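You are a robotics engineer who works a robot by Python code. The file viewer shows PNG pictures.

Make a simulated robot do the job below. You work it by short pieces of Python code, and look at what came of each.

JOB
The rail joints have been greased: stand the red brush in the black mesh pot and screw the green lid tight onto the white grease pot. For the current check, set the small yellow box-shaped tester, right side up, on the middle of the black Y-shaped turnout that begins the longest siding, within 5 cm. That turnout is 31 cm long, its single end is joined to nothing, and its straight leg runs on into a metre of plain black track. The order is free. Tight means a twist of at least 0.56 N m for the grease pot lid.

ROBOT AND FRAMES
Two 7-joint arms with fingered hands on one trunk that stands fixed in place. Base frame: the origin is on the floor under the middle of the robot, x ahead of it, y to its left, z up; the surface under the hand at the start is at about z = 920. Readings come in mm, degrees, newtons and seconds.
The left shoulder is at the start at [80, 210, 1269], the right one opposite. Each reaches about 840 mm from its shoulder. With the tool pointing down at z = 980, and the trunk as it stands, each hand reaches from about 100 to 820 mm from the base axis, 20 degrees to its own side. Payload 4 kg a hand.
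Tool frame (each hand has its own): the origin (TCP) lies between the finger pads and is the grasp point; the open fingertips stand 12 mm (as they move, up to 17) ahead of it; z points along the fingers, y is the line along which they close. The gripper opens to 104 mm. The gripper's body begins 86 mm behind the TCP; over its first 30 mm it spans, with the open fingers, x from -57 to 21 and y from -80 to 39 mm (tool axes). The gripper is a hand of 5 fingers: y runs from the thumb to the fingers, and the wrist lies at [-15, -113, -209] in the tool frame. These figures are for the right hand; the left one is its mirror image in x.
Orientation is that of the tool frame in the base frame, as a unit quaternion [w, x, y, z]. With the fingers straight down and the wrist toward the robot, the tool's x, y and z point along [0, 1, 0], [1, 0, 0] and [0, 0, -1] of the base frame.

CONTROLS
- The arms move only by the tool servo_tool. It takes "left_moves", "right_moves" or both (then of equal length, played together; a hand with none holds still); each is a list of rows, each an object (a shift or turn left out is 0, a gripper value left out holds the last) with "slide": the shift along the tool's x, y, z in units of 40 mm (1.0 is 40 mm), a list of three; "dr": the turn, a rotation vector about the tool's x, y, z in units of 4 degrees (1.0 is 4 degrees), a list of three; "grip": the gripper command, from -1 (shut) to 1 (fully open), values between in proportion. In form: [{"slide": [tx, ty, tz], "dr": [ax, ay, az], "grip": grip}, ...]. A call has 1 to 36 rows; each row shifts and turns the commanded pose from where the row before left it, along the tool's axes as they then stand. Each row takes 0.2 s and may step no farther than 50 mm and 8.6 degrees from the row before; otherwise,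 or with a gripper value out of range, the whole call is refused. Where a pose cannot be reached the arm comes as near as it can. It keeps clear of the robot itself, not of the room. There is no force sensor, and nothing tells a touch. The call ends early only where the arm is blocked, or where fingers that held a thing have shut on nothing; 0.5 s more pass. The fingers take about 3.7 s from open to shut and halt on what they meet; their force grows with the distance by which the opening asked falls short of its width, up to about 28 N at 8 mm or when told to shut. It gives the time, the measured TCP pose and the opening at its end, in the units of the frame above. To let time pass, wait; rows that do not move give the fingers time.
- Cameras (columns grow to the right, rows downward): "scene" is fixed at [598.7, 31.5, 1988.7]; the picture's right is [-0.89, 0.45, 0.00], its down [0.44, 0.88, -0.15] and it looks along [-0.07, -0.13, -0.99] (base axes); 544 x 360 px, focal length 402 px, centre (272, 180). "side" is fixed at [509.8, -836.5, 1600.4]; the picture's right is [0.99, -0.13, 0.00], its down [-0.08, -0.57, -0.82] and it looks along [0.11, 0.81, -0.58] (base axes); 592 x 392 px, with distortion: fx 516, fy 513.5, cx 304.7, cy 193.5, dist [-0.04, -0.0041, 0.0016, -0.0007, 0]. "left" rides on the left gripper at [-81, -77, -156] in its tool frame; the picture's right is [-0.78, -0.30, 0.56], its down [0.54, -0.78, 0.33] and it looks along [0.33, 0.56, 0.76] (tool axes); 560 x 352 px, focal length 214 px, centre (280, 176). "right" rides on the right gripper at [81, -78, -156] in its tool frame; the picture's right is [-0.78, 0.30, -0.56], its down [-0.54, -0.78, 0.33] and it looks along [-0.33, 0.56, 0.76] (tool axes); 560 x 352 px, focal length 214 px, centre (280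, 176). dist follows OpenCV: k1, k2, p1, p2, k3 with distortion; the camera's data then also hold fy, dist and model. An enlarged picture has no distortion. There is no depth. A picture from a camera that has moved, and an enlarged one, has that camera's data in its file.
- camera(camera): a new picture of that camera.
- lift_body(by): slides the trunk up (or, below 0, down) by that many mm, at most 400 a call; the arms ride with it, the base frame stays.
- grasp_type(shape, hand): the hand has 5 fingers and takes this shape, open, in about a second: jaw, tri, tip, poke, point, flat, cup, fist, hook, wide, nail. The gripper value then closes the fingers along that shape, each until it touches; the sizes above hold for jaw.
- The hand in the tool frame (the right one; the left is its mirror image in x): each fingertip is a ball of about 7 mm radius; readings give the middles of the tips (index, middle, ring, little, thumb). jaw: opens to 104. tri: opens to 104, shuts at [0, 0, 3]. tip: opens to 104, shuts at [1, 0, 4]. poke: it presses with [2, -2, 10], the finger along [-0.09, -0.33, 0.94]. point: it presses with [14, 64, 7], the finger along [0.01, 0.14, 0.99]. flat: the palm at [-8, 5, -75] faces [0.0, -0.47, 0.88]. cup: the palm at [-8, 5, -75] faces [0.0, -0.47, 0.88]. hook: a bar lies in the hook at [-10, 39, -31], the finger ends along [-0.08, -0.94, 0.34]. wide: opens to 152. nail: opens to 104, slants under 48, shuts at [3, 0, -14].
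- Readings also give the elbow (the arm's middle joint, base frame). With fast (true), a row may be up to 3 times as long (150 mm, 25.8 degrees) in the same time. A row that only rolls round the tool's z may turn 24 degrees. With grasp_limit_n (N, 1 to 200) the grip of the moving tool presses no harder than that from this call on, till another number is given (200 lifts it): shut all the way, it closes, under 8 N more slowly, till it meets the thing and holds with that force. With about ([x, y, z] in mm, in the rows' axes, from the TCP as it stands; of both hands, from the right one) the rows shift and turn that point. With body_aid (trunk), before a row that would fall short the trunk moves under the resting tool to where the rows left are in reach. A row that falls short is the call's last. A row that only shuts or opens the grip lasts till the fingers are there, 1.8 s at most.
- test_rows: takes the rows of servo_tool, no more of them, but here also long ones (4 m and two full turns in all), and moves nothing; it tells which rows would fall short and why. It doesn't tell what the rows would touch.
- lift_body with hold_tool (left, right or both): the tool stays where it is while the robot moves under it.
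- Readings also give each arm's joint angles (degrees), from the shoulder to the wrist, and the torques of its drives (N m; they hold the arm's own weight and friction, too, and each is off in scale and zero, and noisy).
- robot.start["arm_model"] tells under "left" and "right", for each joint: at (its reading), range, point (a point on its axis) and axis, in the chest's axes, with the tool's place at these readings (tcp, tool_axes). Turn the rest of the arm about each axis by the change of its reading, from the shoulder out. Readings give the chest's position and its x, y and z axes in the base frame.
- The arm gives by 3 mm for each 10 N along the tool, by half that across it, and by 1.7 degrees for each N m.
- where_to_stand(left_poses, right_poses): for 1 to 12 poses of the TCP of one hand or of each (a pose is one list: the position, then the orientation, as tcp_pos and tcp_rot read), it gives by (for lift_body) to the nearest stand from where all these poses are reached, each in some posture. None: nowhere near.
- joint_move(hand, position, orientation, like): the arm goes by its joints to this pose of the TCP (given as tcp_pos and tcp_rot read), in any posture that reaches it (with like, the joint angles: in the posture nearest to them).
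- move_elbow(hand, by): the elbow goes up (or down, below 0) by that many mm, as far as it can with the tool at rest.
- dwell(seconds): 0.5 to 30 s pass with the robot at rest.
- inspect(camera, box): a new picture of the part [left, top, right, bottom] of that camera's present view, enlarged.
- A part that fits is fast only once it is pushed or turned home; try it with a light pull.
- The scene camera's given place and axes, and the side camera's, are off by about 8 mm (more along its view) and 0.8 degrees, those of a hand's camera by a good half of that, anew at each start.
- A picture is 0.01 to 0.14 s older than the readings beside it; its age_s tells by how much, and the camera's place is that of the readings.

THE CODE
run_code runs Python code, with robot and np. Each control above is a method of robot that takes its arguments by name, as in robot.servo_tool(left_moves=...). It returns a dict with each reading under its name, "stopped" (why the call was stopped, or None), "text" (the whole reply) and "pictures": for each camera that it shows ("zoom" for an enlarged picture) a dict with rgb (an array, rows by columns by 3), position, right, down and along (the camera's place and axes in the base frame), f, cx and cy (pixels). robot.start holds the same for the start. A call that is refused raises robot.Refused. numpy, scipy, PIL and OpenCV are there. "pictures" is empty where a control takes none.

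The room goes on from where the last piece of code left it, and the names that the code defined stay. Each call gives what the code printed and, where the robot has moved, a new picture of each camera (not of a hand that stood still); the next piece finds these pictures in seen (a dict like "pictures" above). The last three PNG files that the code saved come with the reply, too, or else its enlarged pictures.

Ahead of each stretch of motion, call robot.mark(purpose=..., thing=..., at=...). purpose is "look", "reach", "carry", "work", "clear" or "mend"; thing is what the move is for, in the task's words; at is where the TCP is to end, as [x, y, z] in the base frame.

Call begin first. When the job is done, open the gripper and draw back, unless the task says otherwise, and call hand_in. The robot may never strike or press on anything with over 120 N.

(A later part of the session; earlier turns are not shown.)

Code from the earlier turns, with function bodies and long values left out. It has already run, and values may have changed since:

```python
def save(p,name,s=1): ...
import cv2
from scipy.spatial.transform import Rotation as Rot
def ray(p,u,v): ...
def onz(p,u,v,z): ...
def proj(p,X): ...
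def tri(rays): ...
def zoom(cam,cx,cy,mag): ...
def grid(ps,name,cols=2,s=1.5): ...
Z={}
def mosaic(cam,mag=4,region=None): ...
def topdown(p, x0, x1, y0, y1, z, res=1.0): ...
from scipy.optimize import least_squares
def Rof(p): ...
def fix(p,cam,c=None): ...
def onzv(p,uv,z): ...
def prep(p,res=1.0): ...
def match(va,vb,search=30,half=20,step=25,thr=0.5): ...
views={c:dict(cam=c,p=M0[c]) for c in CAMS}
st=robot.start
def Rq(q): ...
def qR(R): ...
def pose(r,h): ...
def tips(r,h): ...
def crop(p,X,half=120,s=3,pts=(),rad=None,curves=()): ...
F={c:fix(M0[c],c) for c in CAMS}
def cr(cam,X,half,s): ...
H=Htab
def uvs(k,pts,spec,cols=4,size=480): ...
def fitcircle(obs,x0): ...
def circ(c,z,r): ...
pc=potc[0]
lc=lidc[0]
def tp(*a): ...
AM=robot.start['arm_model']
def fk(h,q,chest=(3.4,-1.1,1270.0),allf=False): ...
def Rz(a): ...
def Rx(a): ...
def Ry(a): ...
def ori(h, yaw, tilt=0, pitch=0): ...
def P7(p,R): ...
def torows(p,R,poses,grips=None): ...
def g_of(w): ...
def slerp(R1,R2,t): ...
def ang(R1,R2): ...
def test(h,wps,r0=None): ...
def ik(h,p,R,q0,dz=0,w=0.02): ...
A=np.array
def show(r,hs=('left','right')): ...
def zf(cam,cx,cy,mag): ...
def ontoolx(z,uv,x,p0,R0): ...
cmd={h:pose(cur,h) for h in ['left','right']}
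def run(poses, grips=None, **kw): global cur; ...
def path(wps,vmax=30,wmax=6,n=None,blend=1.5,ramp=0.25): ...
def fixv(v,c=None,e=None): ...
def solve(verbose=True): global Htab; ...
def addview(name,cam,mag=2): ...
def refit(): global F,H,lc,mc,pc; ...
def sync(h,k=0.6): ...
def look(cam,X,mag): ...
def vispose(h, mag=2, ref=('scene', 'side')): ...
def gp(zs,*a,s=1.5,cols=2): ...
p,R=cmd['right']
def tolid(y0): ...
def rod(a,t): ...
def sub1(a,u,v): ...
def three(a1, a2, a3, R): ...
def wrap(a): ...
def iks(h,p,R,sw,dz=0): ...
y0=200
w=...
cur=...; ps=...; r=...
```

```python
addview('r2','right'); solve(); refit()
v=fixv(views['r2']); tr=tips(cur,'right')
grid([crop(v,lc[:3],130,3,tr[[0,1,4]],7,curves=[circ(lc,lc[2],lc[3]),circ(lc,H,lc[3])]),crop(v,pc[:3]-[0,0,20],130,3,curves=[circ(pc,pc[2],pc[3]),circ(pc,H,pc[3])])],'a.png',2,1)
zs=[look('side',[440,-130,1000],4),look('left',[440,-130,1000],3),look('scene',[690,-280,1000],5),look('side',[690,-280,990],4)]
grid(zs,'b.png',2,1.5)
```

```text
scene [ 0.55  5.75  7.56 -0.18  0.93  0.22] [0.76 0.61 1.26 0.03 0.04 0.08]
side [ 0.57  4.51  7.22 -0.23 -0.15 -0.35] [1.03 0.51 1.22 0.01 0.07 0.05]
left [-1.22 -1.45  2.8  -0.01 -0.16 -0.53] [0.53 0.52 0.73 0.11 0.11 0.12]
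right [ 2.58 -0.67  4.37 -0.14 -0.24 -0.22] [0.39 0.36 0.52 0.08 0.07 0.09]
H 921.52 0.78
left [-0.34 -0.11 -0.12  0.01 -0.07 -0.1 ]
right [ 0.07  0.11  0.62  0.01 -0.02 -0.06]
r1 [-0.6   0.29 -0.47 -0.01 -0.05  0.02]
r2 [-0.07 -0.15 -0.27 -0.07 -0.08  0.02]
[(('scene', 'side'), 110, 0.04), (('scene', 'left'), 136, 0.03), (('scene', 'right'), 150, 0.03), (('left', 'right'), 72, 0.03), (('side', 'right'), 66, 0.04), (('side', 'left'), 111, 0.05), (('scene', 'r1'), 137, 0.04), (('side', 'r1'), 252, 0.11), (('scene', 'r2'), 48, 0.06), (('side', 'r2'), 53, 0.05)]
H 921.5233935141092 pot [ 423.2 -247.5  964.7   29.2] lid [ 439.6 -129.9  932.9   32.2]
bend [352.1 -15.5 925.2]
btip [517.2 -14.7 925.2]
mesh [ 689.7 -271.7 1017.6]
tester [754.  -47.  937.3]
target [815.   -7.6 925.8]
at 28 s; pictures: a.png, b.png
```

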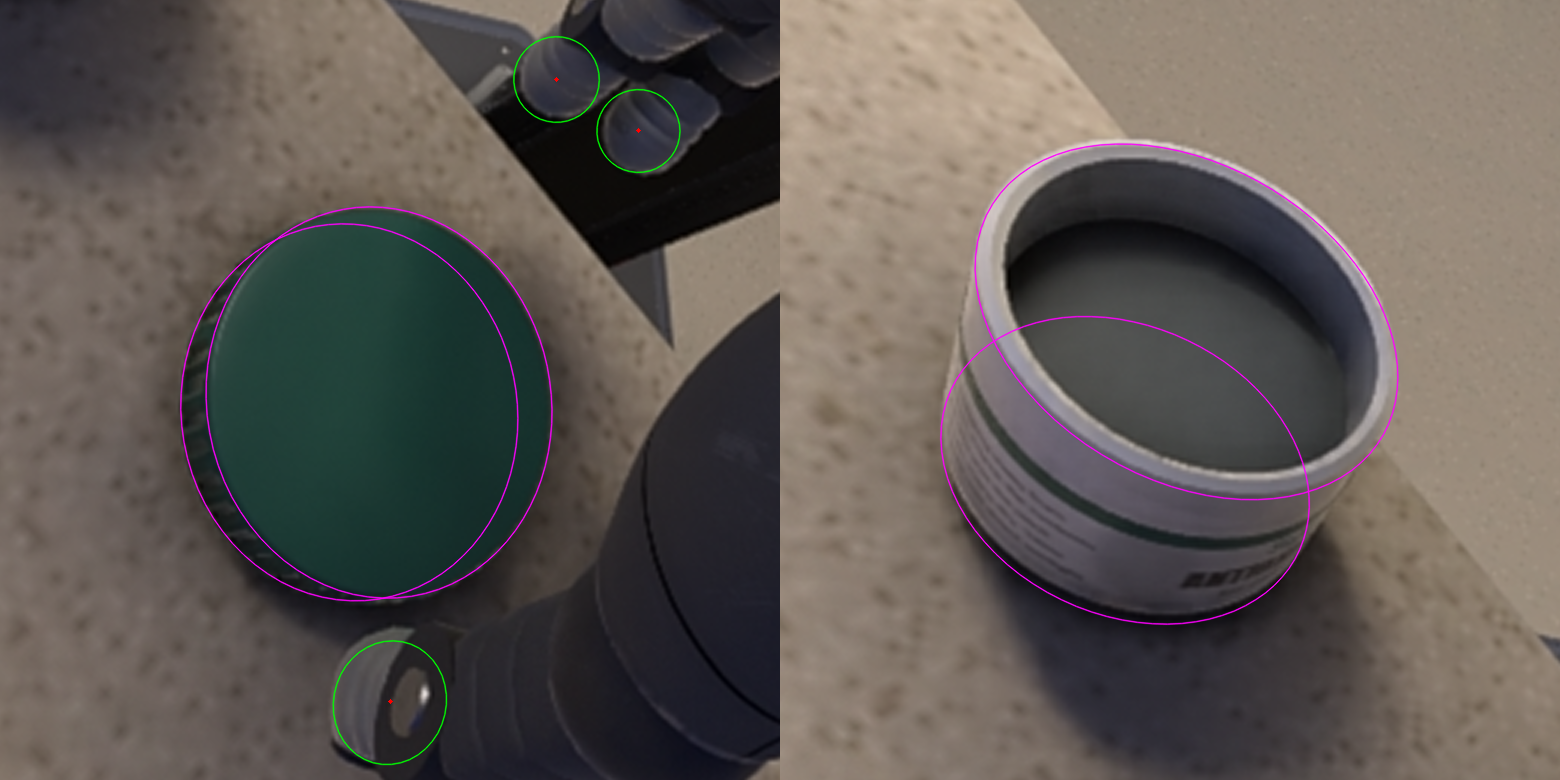

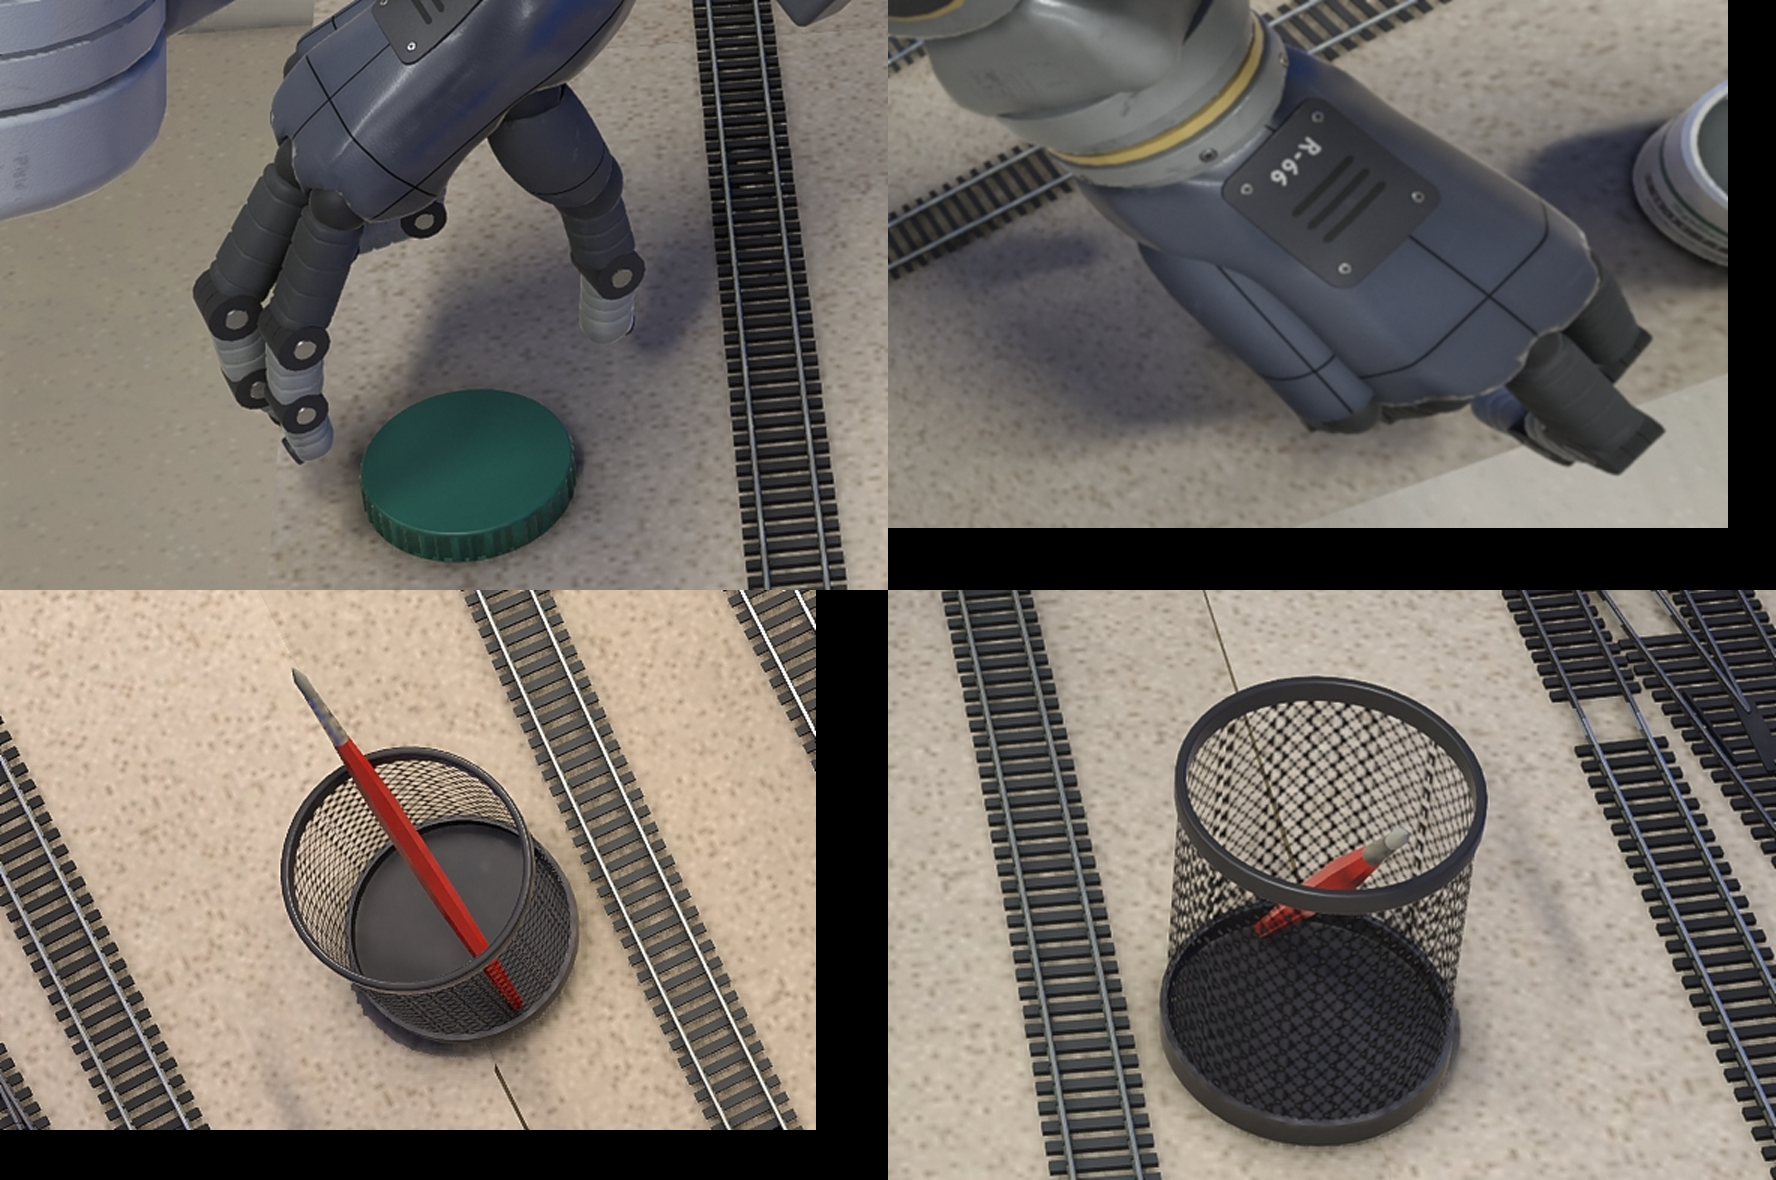

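```python
sync('right')
ps=path([cmd['right'],(A([lc[0],lc[1],932.3]),ori('right',y0))],vmax=11)
r=run({'right':ps})
pv,Rv,cv_=vispose('right')
print('lid in tool',Rv.T@(lc[:3]-pv))
zs=[look('side',[440,-130,945],6),look('right',[440,-130,935],2.5)]
grid(zs,'b.png',2,1.5)
```

```text
right rows 5 t 29.5 stopped None at [ 440.  -128.9  932.3] err [0.4 1.  0. ] [ 0.13  0.19 -0.21] w 78.6
   tips [[9.3, 46.6, 3.6], [-8.3, 48.0, 3.9], [-24.8, -7.0, -56.5], [-36.0, -8.2, -62.3], [-0.2, -48.7, 2.6]] 
   q [14.8, 82.7, -105.8, 62.3, 108.2, -105.4, -151.8] tq [0.22, 13.05, 4.39, 0.73, 0.3, -0.79, 0.03] elbow [364.3, -306.7, 1230.7] chest [3.4, -0.6, 1265.2]
vis right 74 [ 440.5 -128.2  932.8] diff [0.5 0.7 0.5] [ 0.01 -0.12  0.08]
lid in tool [ 1.33960058  1.39499219 -0.11692714]
at 29 s; pictures: scene, right, side, b.png
```

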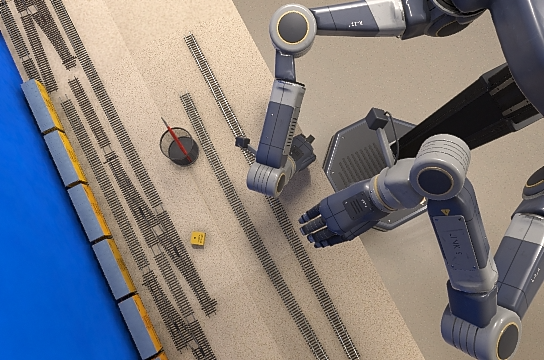

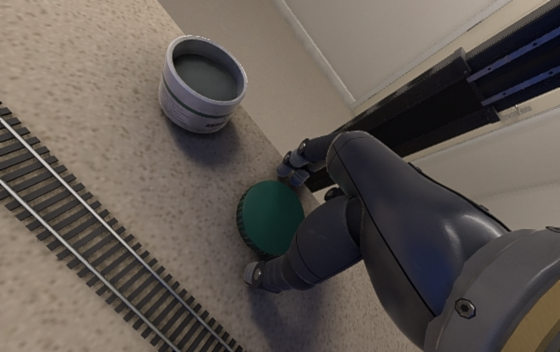

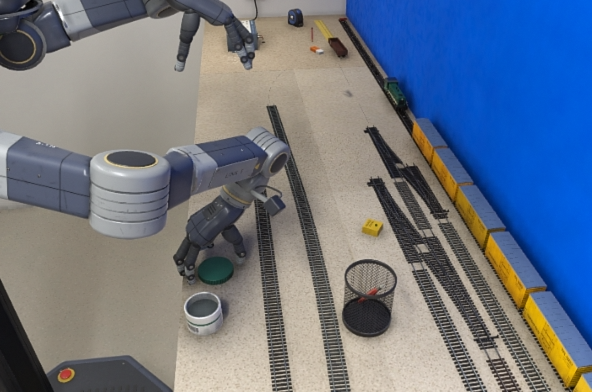

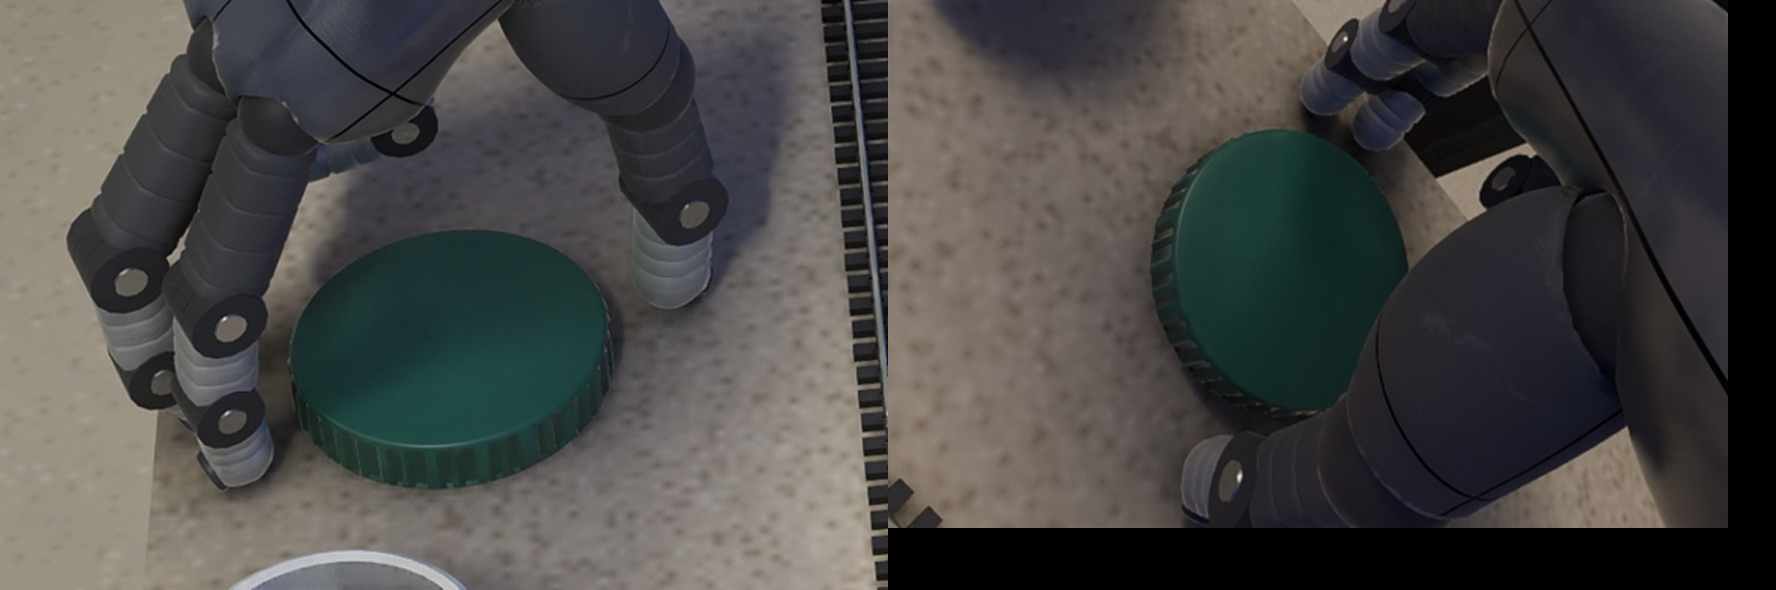

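```python
p,R=cmd['right']; p2=p+[-0.4,-1,-1.4]
r=run({'right':[(p2,R),(p2,R)]},{'right':[None,-1]})
pv,Rv,cv_=vispose('right')
print('lid in tool',Rv.T@(lc[:3]-pv))
zs=[look('side',[440,-130,945],6),look('right',[440,-130,935],2.5)]
def draw(z,curves,pts=(),s=1.5):
    im=cv2.resize(np.asarray(z['rgb']).astype(np.uint8),None,fx=s,fy=s,interpolation=cv2.INTER_CUBIC)
    for C in curves: cv2.polylines(im,[np.round(((proj(z,C)+0.5)*s-0.5)*8).astype(np.int32)],False,(255,0,255),1,cv2.LINE_AA,3)
    for P in pts: cv2.circle(im,tuple(np.round((proj(z,P)+0.5)*s-0.5).astype(int)),3,(255,0,0),-1)
    return im
grid([draw(z,[circ(lc,lc[2],lc[3])]) for z in zs],'b.png',2,1)
```

```text
right rows 2 t 31.6 stopped None at [ 439.5 -129.4  932.2] err [0.3 1.5 1.3] [ 0.23  0.12 -0.21] w 50.3
   tips [[9.8, 35.1, 4.3], [-9.1, 35.3, 4.1], [-24.7, -6.7, -61.3], [-35.3, -7.5, -67.5], [-0.1, -35.4, 2.8]] 
   q [15.0, 82.6, -105.8, 62.5, 108.1, -105.3, -151.7] tq [0.38, 12.75, 4.04, 0.53, 0.11, -0.45, 0.06] elbow [361.8, -306.0, 1231.6] chest [2.9, -0.6, 1265.2]
vis right 74 [ 440.3 -128.3  932.9] diff [0.8 1.1 0.7] [-0.01 -0.07  0.04]
lid in tool [ 1.24857562  1.21574814 -0.02208556]
at 32 s; pictures: scene, right, side, b.png
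```

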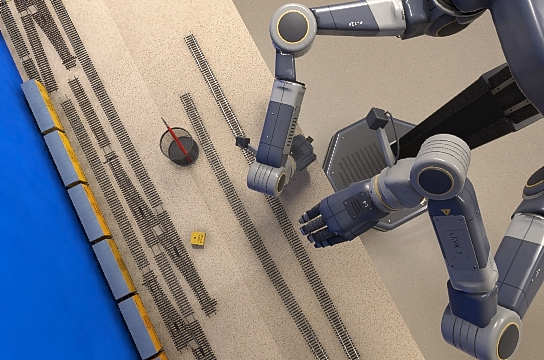

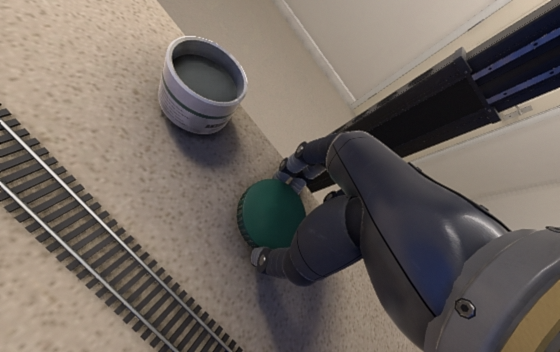

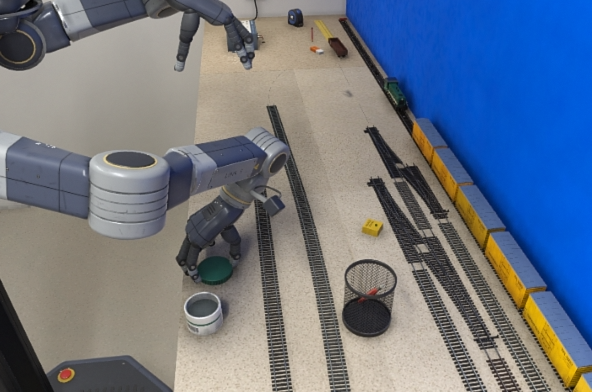

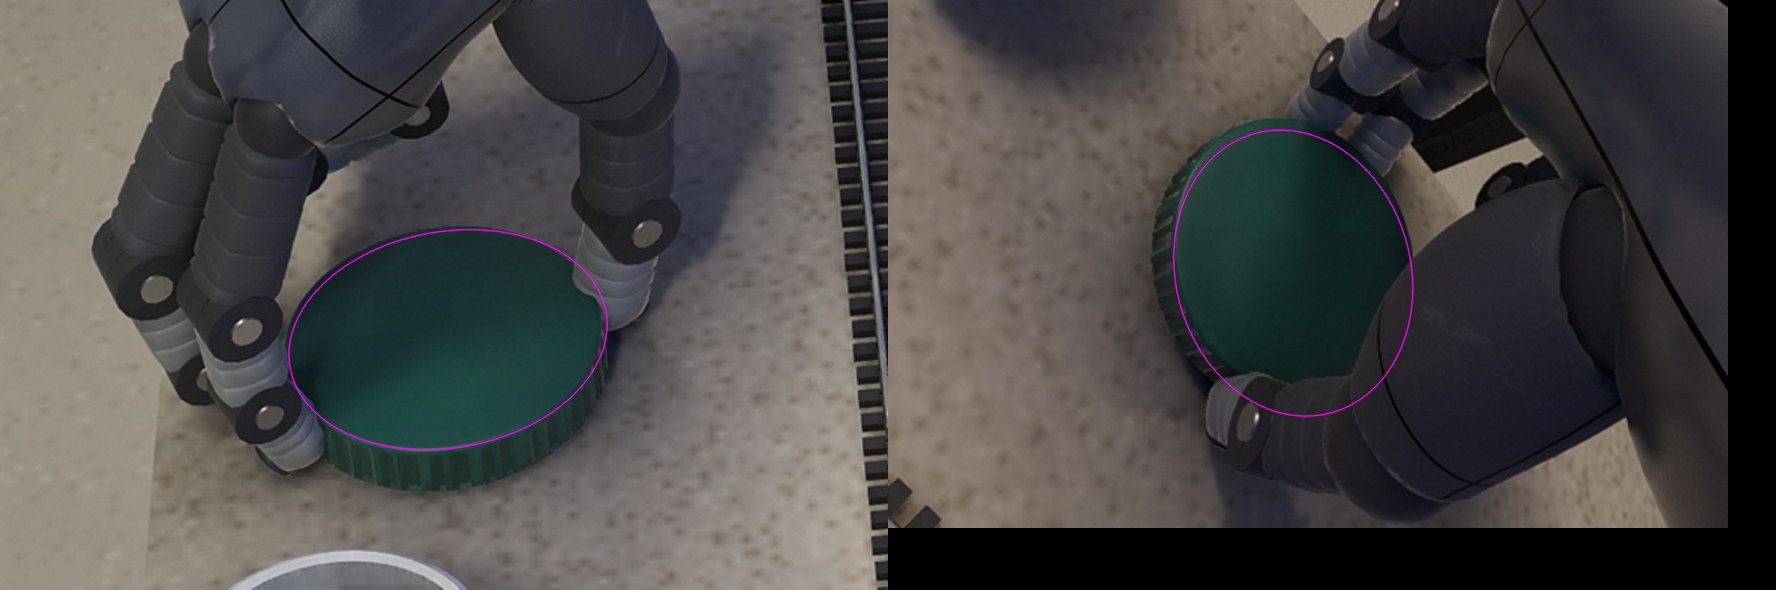

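```python
robot.mark(purpose='carry',thing='green lid',at=[423,-247,974])
sync('right');p,R=cmd['right']
ps=path([(p,R),(A([p[0],p[1],1000.]),R),(A([pc[0]+0.6,pc[1]+0.8,1000.]),ori('right',y0)),(A([pc[0]+0.6,pc[1]+0.8,990.]),ori('right',y0))],vmax=18,blend=2)
tt=test('right',ps);print(len(ps),tt,[np.round(a).tolist() for a,b in ps])
if tt.startswith('every'):
    r=run({'right':ps})
    pv,Rv,cv_=vispose('right')
    zs=[look('side',[423,-247,965],5),look('right',[423,-247,975],3),look('scene',[423,-247,975],6),look('left',[423,-247,975],3)]
    grid(zs,'b.png',2,1.5)
```

```text
14 every row is in reach [[439.0, -130.0, 934.0], [439.0, -130.0, 941.0], [439.0, -130.0, 954.0], [439.0, -130.0, 970.0], [439.0, -135.0, 986.0], [437.0, -148.0, 997.0], [435.0, -164.0, 1000.0], [433.0, -181.0, 1000.0], [430.0, -198.0, 1000.0], [428.0, -215.0, 1000.0], [426.0, -231.0, 999.0], [424.0, -243.0, 998.0], [424.0, -247.0, 992.0], [424.0, -247.0, 990.0]]
right rows 14 t 34.7 stopped None at [ 424.8 -247.6  989.5] err [ 1.  -0.9 -0.5] [-0.09  0.07  0.2 ] w 50.1
   tips [[9.8, 35.1, 4.3], [-9.1, 35.3, 4.1], [-25.1, -4.4, -65.1], [-37.8, -5.7, -70.1], [-0.1, -35.4, 2.8]] 
   q [34.2, 92.6, -108.3, 76.2, 109.7, -107.8, -159.6] tq [0.13, 12.6, 4.34, 0.15, 0.25, -0.77, 0.05] elbow [317.4, -393.1, 1291.4] chest [4.4, 0.5, 1269.1]
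vis right 163 [ 425.5 -246.3  987.8] diff [ 0.7  1.3 -1.7] [ 0.1   0.03 -0.01]
at 35 s; pictures: scene, right, side, b.png
```

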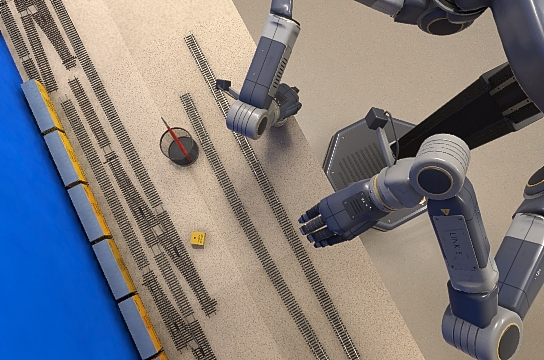

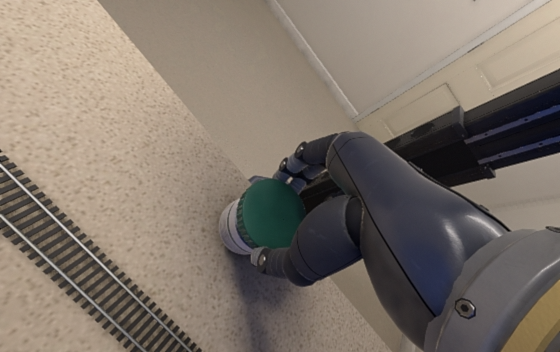

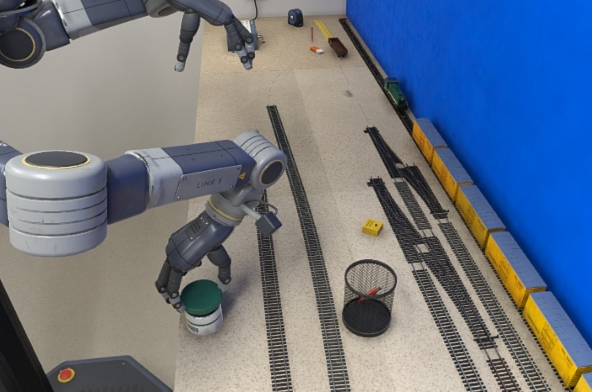

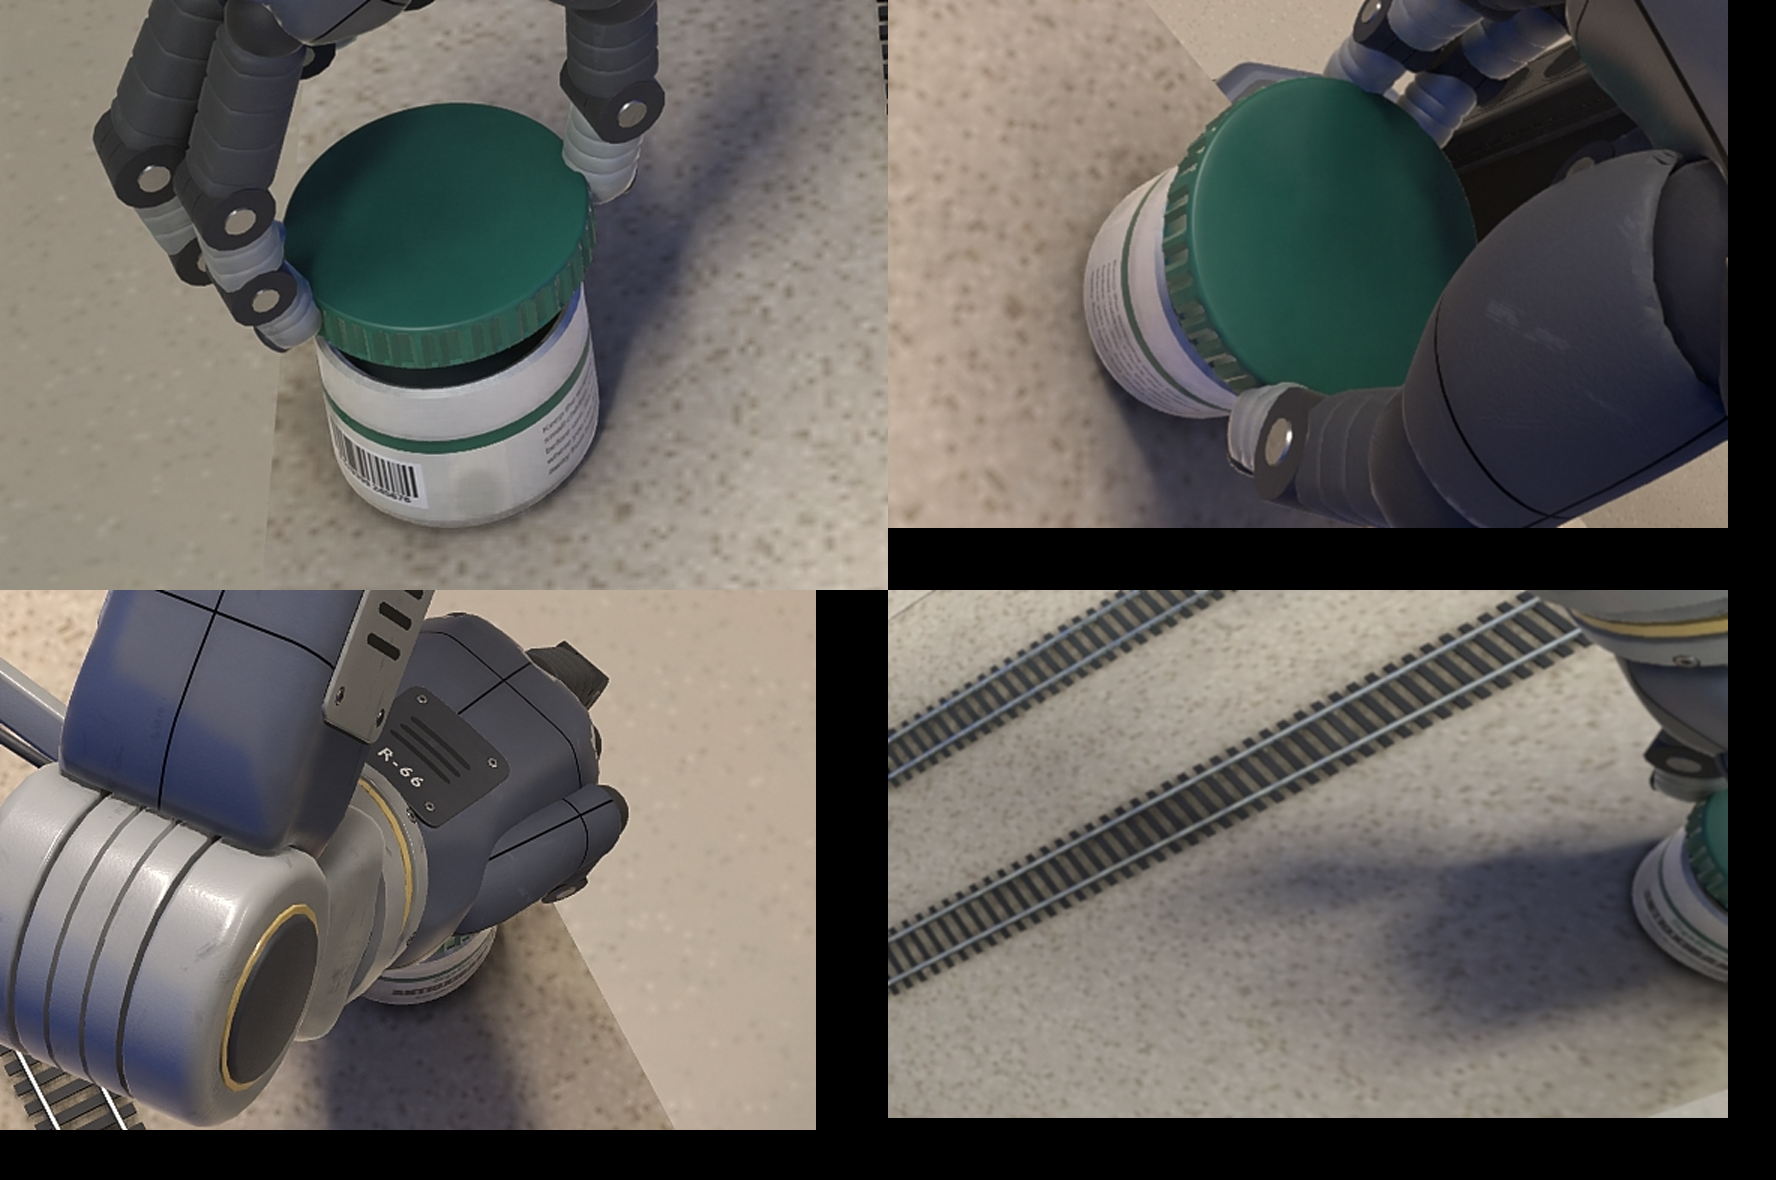

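```python
def withpose(z,c):
    q=dict(z); q.update({k:c[k] for k in('position','right','down','along')}); return q
def greenedge(z):
    im=cv2.GaussianBlur(np.asarray(z['rgb']).astype(np.float32),(0,0),0.7)
    im=cv2.resize(im,None,fx=2,fy=2,interpolation=cv2.INTER_LINEAR)
    g=((im[...,1]-im[...,0])>0.13*(im[...,1]+im[...,0])+2)&(im[...,1]>im[...,2]-4)
    g=cv2.morphologyEx(g.astype(np.uint8),cv2.MORPH_CLOSE,np.ones((9,9),np.uint8))
    c=max(cv2.findContours(g,cv2.RETR_EXTERNAL,cv2.CHAIN_APPROX_NONE)[0],key=cv2.contourArea)[:,0].astype(float)
    return (c[::6]+0.5)/2-0.5
def lidcurves(x):
    Rl=Rot.from_rotvec(np.radians([x[3],x[4],0])).as_matrix()
    return [x[:3]+circ([0,0],z,r)@Rl.T for z,r in [(0,32.0),(-1.5,32.7),(-11.3,32.7)]]
def fitlid(zs,x0):
    E=[greenedge(z) for z in zs]
    def f(x):
        out=[];C=np.vstack(lidcurves(x))
        for z,e in zip(zs,E):
            uv=proj(z,C); hi=cv2.convexHull(uv.astype(np.float32),returnPoints=False)[:,0]; hh=uv[hi]
            d=np.roll(hh,-1,0)-hh; ok=np.linalg.norm(d,axis=1)>1e-3; hh=hh[ok];d=d[ok]; n=np.stack([d[:,1],-d[:,0]],1);n/=np.linalg.norm(n,axis=1)[:,None]
            if (n*(hh-hh.mean(0))).sum()<0:n=-n
            out.append(((e@n.T-(n*hh).sum(1)).max(1))*((x[:3]-z['position'])@z['along'])/z['f'])
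        return np.concatenate(out+[x[3:]*0.02])
    x=np.array(x0,float)
    for sc in(1.0,0.3): s=least_squares(f,x,loss='cauchy',f_scale=sc,diff_step=None); x=s.x
    print('lid',np.round(x,2),'inl',np.round(np.mean(np.abs(s.fun)<0.4),2)); return x
_=fitlid([F['side'] if 0 else Z0 if 0 else fixv(views['r2']),dict(fix(Z['si_pot'],'side'),cx=Z['si_pot']['cx']-.5,cy=Z['si_pot']['cy']-.5)],np.r_[lc[:3],0,0]);print(lc)
z2=[zs[0],withpose(zs[1],cv_)]
x=fitlid(z2,np.r_[pv,0,0])
lid_t=Rv.T@(x[:3]-pv); n_t=Rv.T@Rot.from_rotvec(np.radians([x[3],x[4],0])).apply([0,0,1]); print(lid_t,n_t,pc)
grid([draw(z,lidcurves(x)[::2]+[circ(pc,pc[2],pc[3]),circ(pc,H+2,pc[3])]) for z in z2],'b.png',2,1)
```

```text
lid [ 438.82 -128.4   931.95   -1.87   -2.45] inl 0.49
[ 439.62127172 -129.89259318  932.86699964   32.18800461]
lid [ 422.74 -248.    990.73   -0.04   -2.45] inl 0.41
[ 0.63991063  3.15667401 -2.94718435] [-0.01606588  0.04138644 -0.99901404] [ 423.23701073 -247.5229547   964.65743185   29.19143672]
at 35 s; pictures: b.png
```

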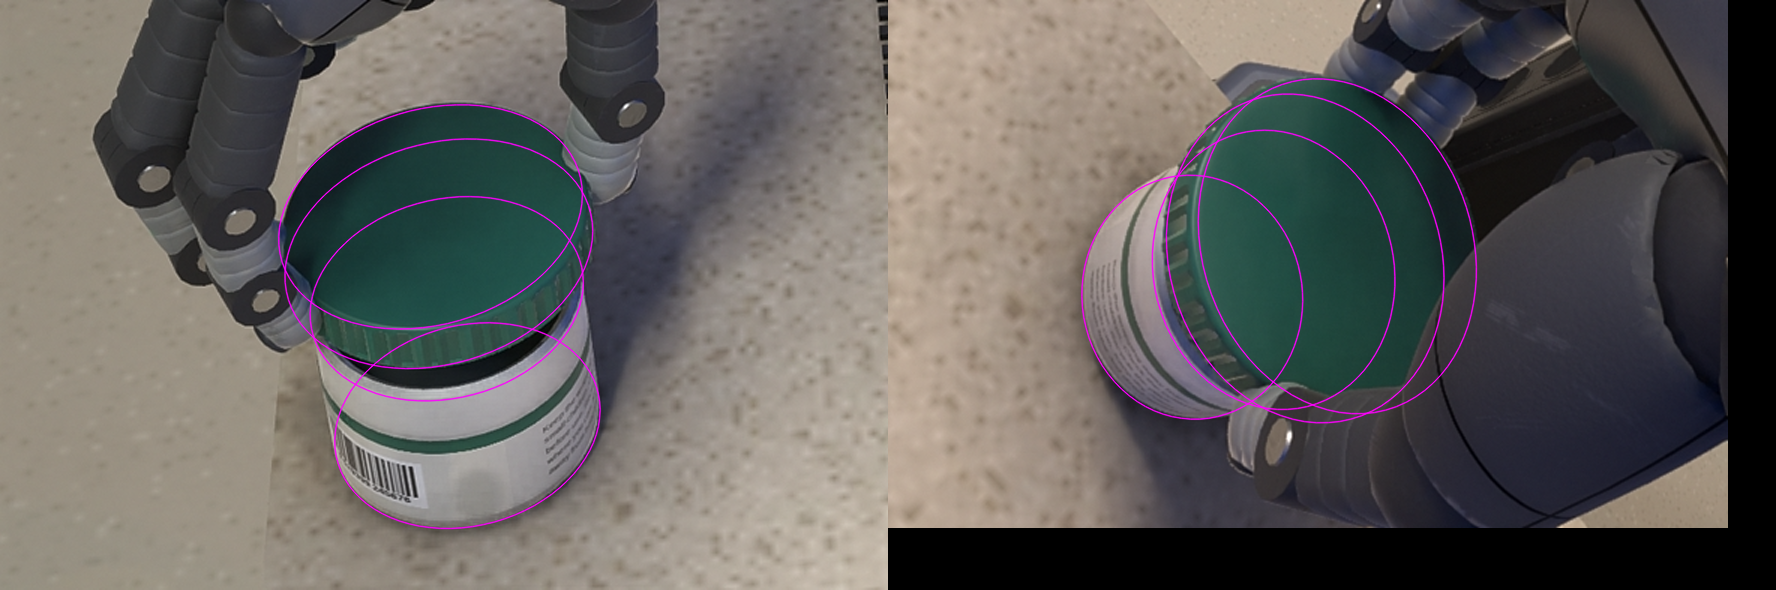

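```python
def fit3(obs,x0,r=32.2,rb=32.6,hb=11.3):
    def f(x):
        Rl=Rot.from_rotvec(np.radians([x[3],x[4],0])).as_matrix(); out=[]
        for z,uv,kind in obs:
            for u in uv:
                o,d=ray(z,*u); o=Rl.T@(o-x[:3]); d=Rl.T@d
                zz,rr=(0,r) if kind=='t' else (-hb,rb)
                out.append(np.linalg.norm((o+d*(zz-o[2])/d[2])[:2])-rr)
        return np.array(out)
    s=least_squares(f,x0); print(np.round(s.x,2),np.round(s.fun,1)); return s.x
def U(pts,k=0,s=1.5): return (A(pts,float)-[888*(k%2),590*(k//2)]+0.5)/s-0.5
obs=[(z2[0],U([(455,102),(400,109),(340,139),(300,181),(286,220),(520,114),(555,135),(410,332),(500,312),(560,268),(350,322)]),'t'),
     (z2[0],U([(415,369),(500,353),(345,353)]),'b'),
     (z2[1],U([(1303,77),(1260,88),(1215,137),(1188,240),(1205,317),(1250,374),(1400,109),(1450,165),(1474,228)],1),'t'),
     (z2[1],U([(1162,235)],1),'b')]
x=fit3(obs,np.r_[pv,0,0])
def lc2(x):
    Rl=Rot.from_rotvec(np.radians([x[3],x[4],0])).as_matrix()
    return [x[:3]+circ([0,0],z,r)@Rl.T for z,r in [(0,32.2),(-11.3,32.6)]]
def dots(z,curves,s,box):
    im=cv2.resize(np.asarray(z['rgb']).astype(np.uint8),None,fx=s,fy=s,interpolation=cv2.INTER_CUBIC)
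    for C,col in zip(curves,[(255,0,255),(255,255,0),(255,0,0),(0,0,255)]):
        for u in (proj(z,C)+0.5)*s-0.5: cv2.circle(im,tuple(np.round(u).astype(int)),1,col,-1)
    return im[int(box[1]*s):int(box[3]*s),int(box[0]*s):int(box[2]*s)]
grid([dots(z2[0],lc2(x),3.5,(170,50,420,300)),dots(z2[1],lc2(x),3.5,(160,35,410,285))],'b.png',2,1)
```

```text
[ 423.9  -248.53  990.98    1.33    0.07] [ 0.1  0.5 -0.  -0.3 -0.7 -0.3 -0.5  0.1 -0.1 -0.2  0.2 -0.1  0.1 -0.2  0.3  0.5 -0.6 -0.1  0.5 -0.1 -0.2  0.   0.1 -0.4]
at 35 s; pictures: b.png
```

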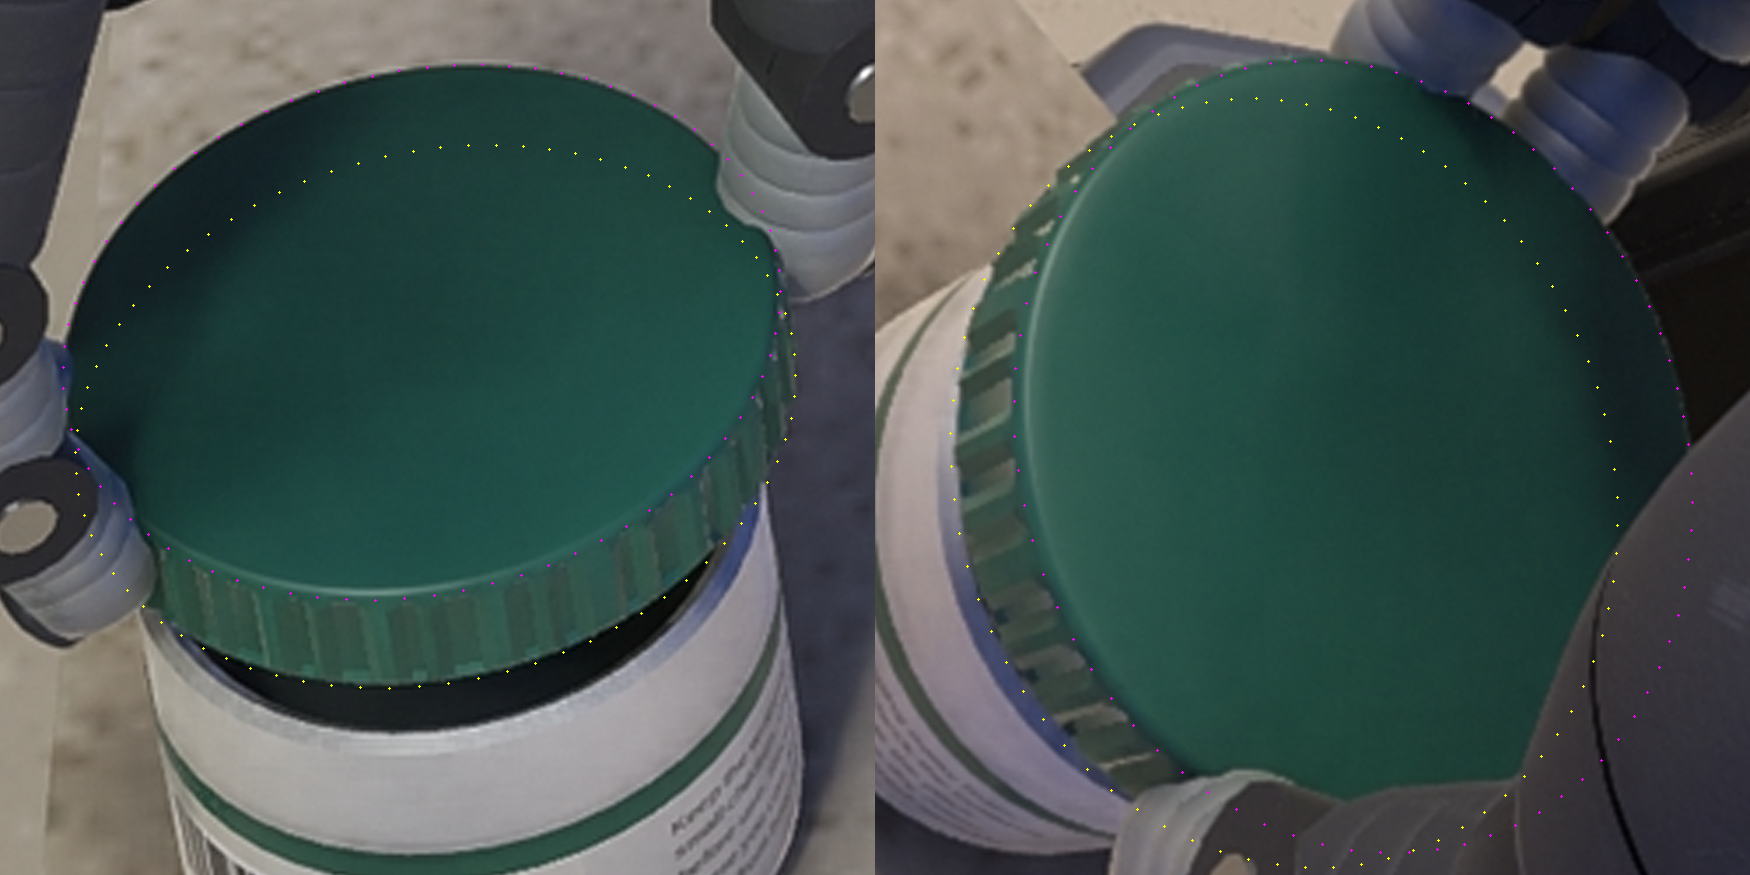

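```python
def wrench(h,r,r0):
    q=r[h+'_joint angles'];P,Rt,pts,axs=fk(h,q,r['chest position'],True)
    J=np.hstack([np.cross(axs,(P-pts)/1000),axs])
    dt=A(r[h+'_joint torques'])-(A(r0[h+'_joint torques']) if isinstance(r0,dict) else r0)
    sg=A([.35,.35,.35,.3,.08,.08,.035])
    Aa=np.vstack([J/sg[:,None],np.diag(1/A([8,8,20,.3,.3,1.]))]); w=np.linalg.lstsq(Aa,np.r_[-dt/sg,np.zeros(6)],rcond=None)[0]
    print('  wrench on',h,'F',np.round(w[:3],1),'M',np.round(w[3:],2)); return w
free=cur
p,R=cmd['right']
R2=Rx(-0.6)@Ry(0.3)@R
d=A([-0.7,0.9,0])
r=run({'right':[(p+d*min(1,k/2+0.5)+[0,0,-z],R2) for k,z in enumerate([4,9,12.5,15,17,19])]})
wrench('right',cur,free)
pv,Rv,cv_=vispose('right')
zs=[look('side',[423,-247,955],5),withpose(look('right',[423,-247,965],3),cv_)]
grid([draw(z,[circ(pc,H+2,pc[3])]) for z in zs],'b.png',2,1)
```

```text
right rows 6 t 36.3 stopped None at [ 422.5 -245.5  972.3] err [-0.6  0.3  1.3] [ 0.03 -0.32  0.27] w 50.1
   tips [[7.7, 36.4, 4.0], [-9.1, 35.3, 4.1], [-25.2, -3.8, -65.7], [-37.8, -5.7, -70.1], [0.5, -35.0, 3.6]] 
   q [33.3, 91.5, -110.3, 75.5, 109.1, -105.8, -159.6] tq [-0.14, 10.11, 2.97, 0.01, -0.03, 0.08, -0.05] elbow [318.7, -390.7, 1285.2] chest [2.9, -0.1, 1268.4]
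  wrench on right F [-0.6 -0.1  8.3] M [ 0.1  -0.12 -0.06]
vis right 157 [ 423.5 -245.   971.9] diff [ 1.   0.5 -0.4] [-0.01 -0.13  0.1 ]
at 36 s; pictures: scene, right, side, b.png
```

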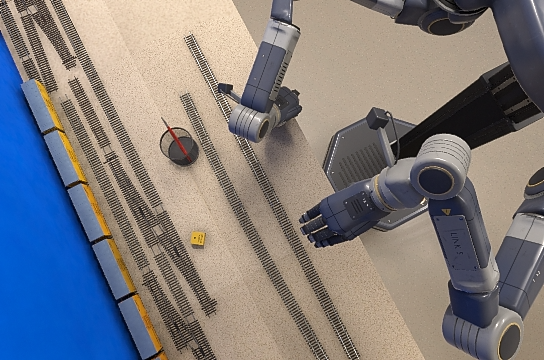

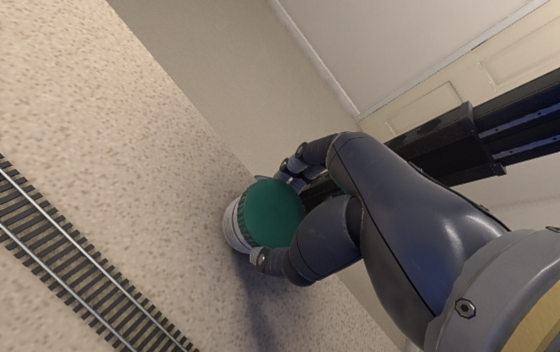

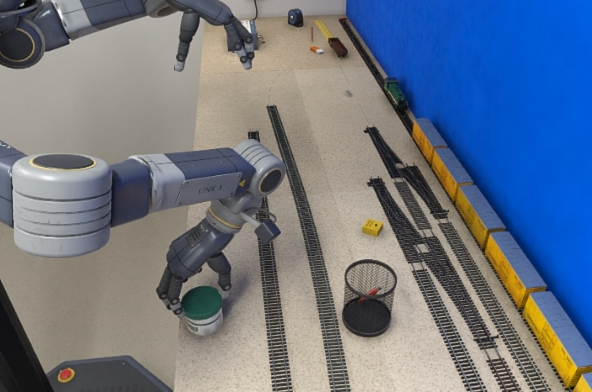

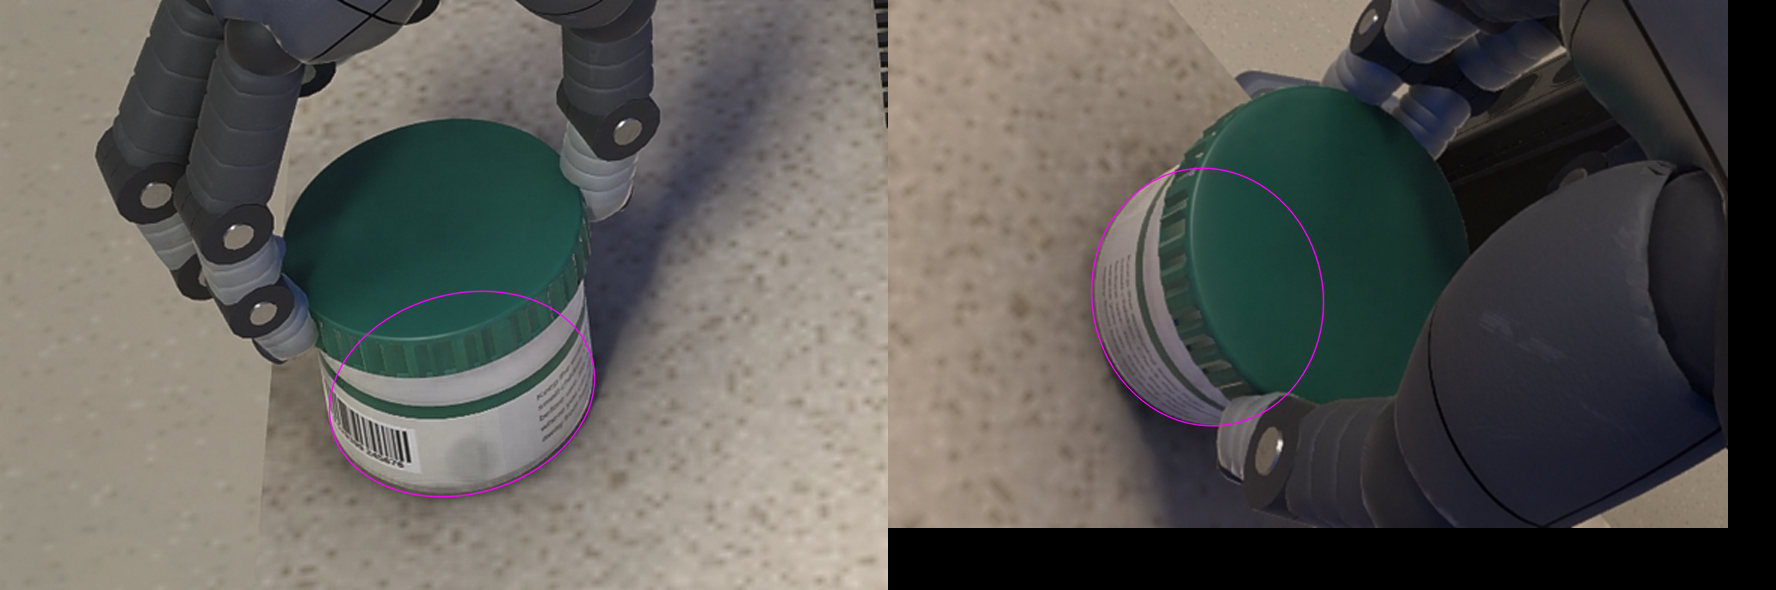

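```python
obs=[(zs[0],U([(460,119),(400,126),(340,156),(300,199),(520,128),(555,149),(410,342),(500,323)]),'t'),
     (zs[0],U([(415,378),(500,361)]),'b'),
     (zs[1],U([(1303,85),(1186,245),(1450,185),(1467,235),(1250,385)],1),'t'),
     (zs[1],U([(1159,240)],1),'b')]
x=fit3(obs,np.r_[pv,0,0])
print(Rv.T@(x[:3]-pv))
zsc=look('scene',[423,-230,950],6); zl=look('left',[423,-230,950],6)
x0=np.r_[pc[:2],x[2],0,0]
grid([dots(zs[0],lc2(x0),3.3,(170,70,420,340)),dots(zs[1],lc2(x0),3.3,(130,35,410,300)),dots(zsc,lc2(x0),3.3,(150,60,400,260)),dots(zl,lc2(x0),2.5,(260,20,560,290))],'b.png',2,1)
```

```text
[ 422.6  -246.93  975.8    -0.24   -1.15] [-0.3  0.1 -0.3 -0.7  0.2  0.1 -0.   0.8 -0.5  0.   0.1 -0.3  0.3  0.2 -0.2 -0.7]
[ 1.56373891  1.49650601 -3.84047648]
at 36 s; pictures: b.png
```

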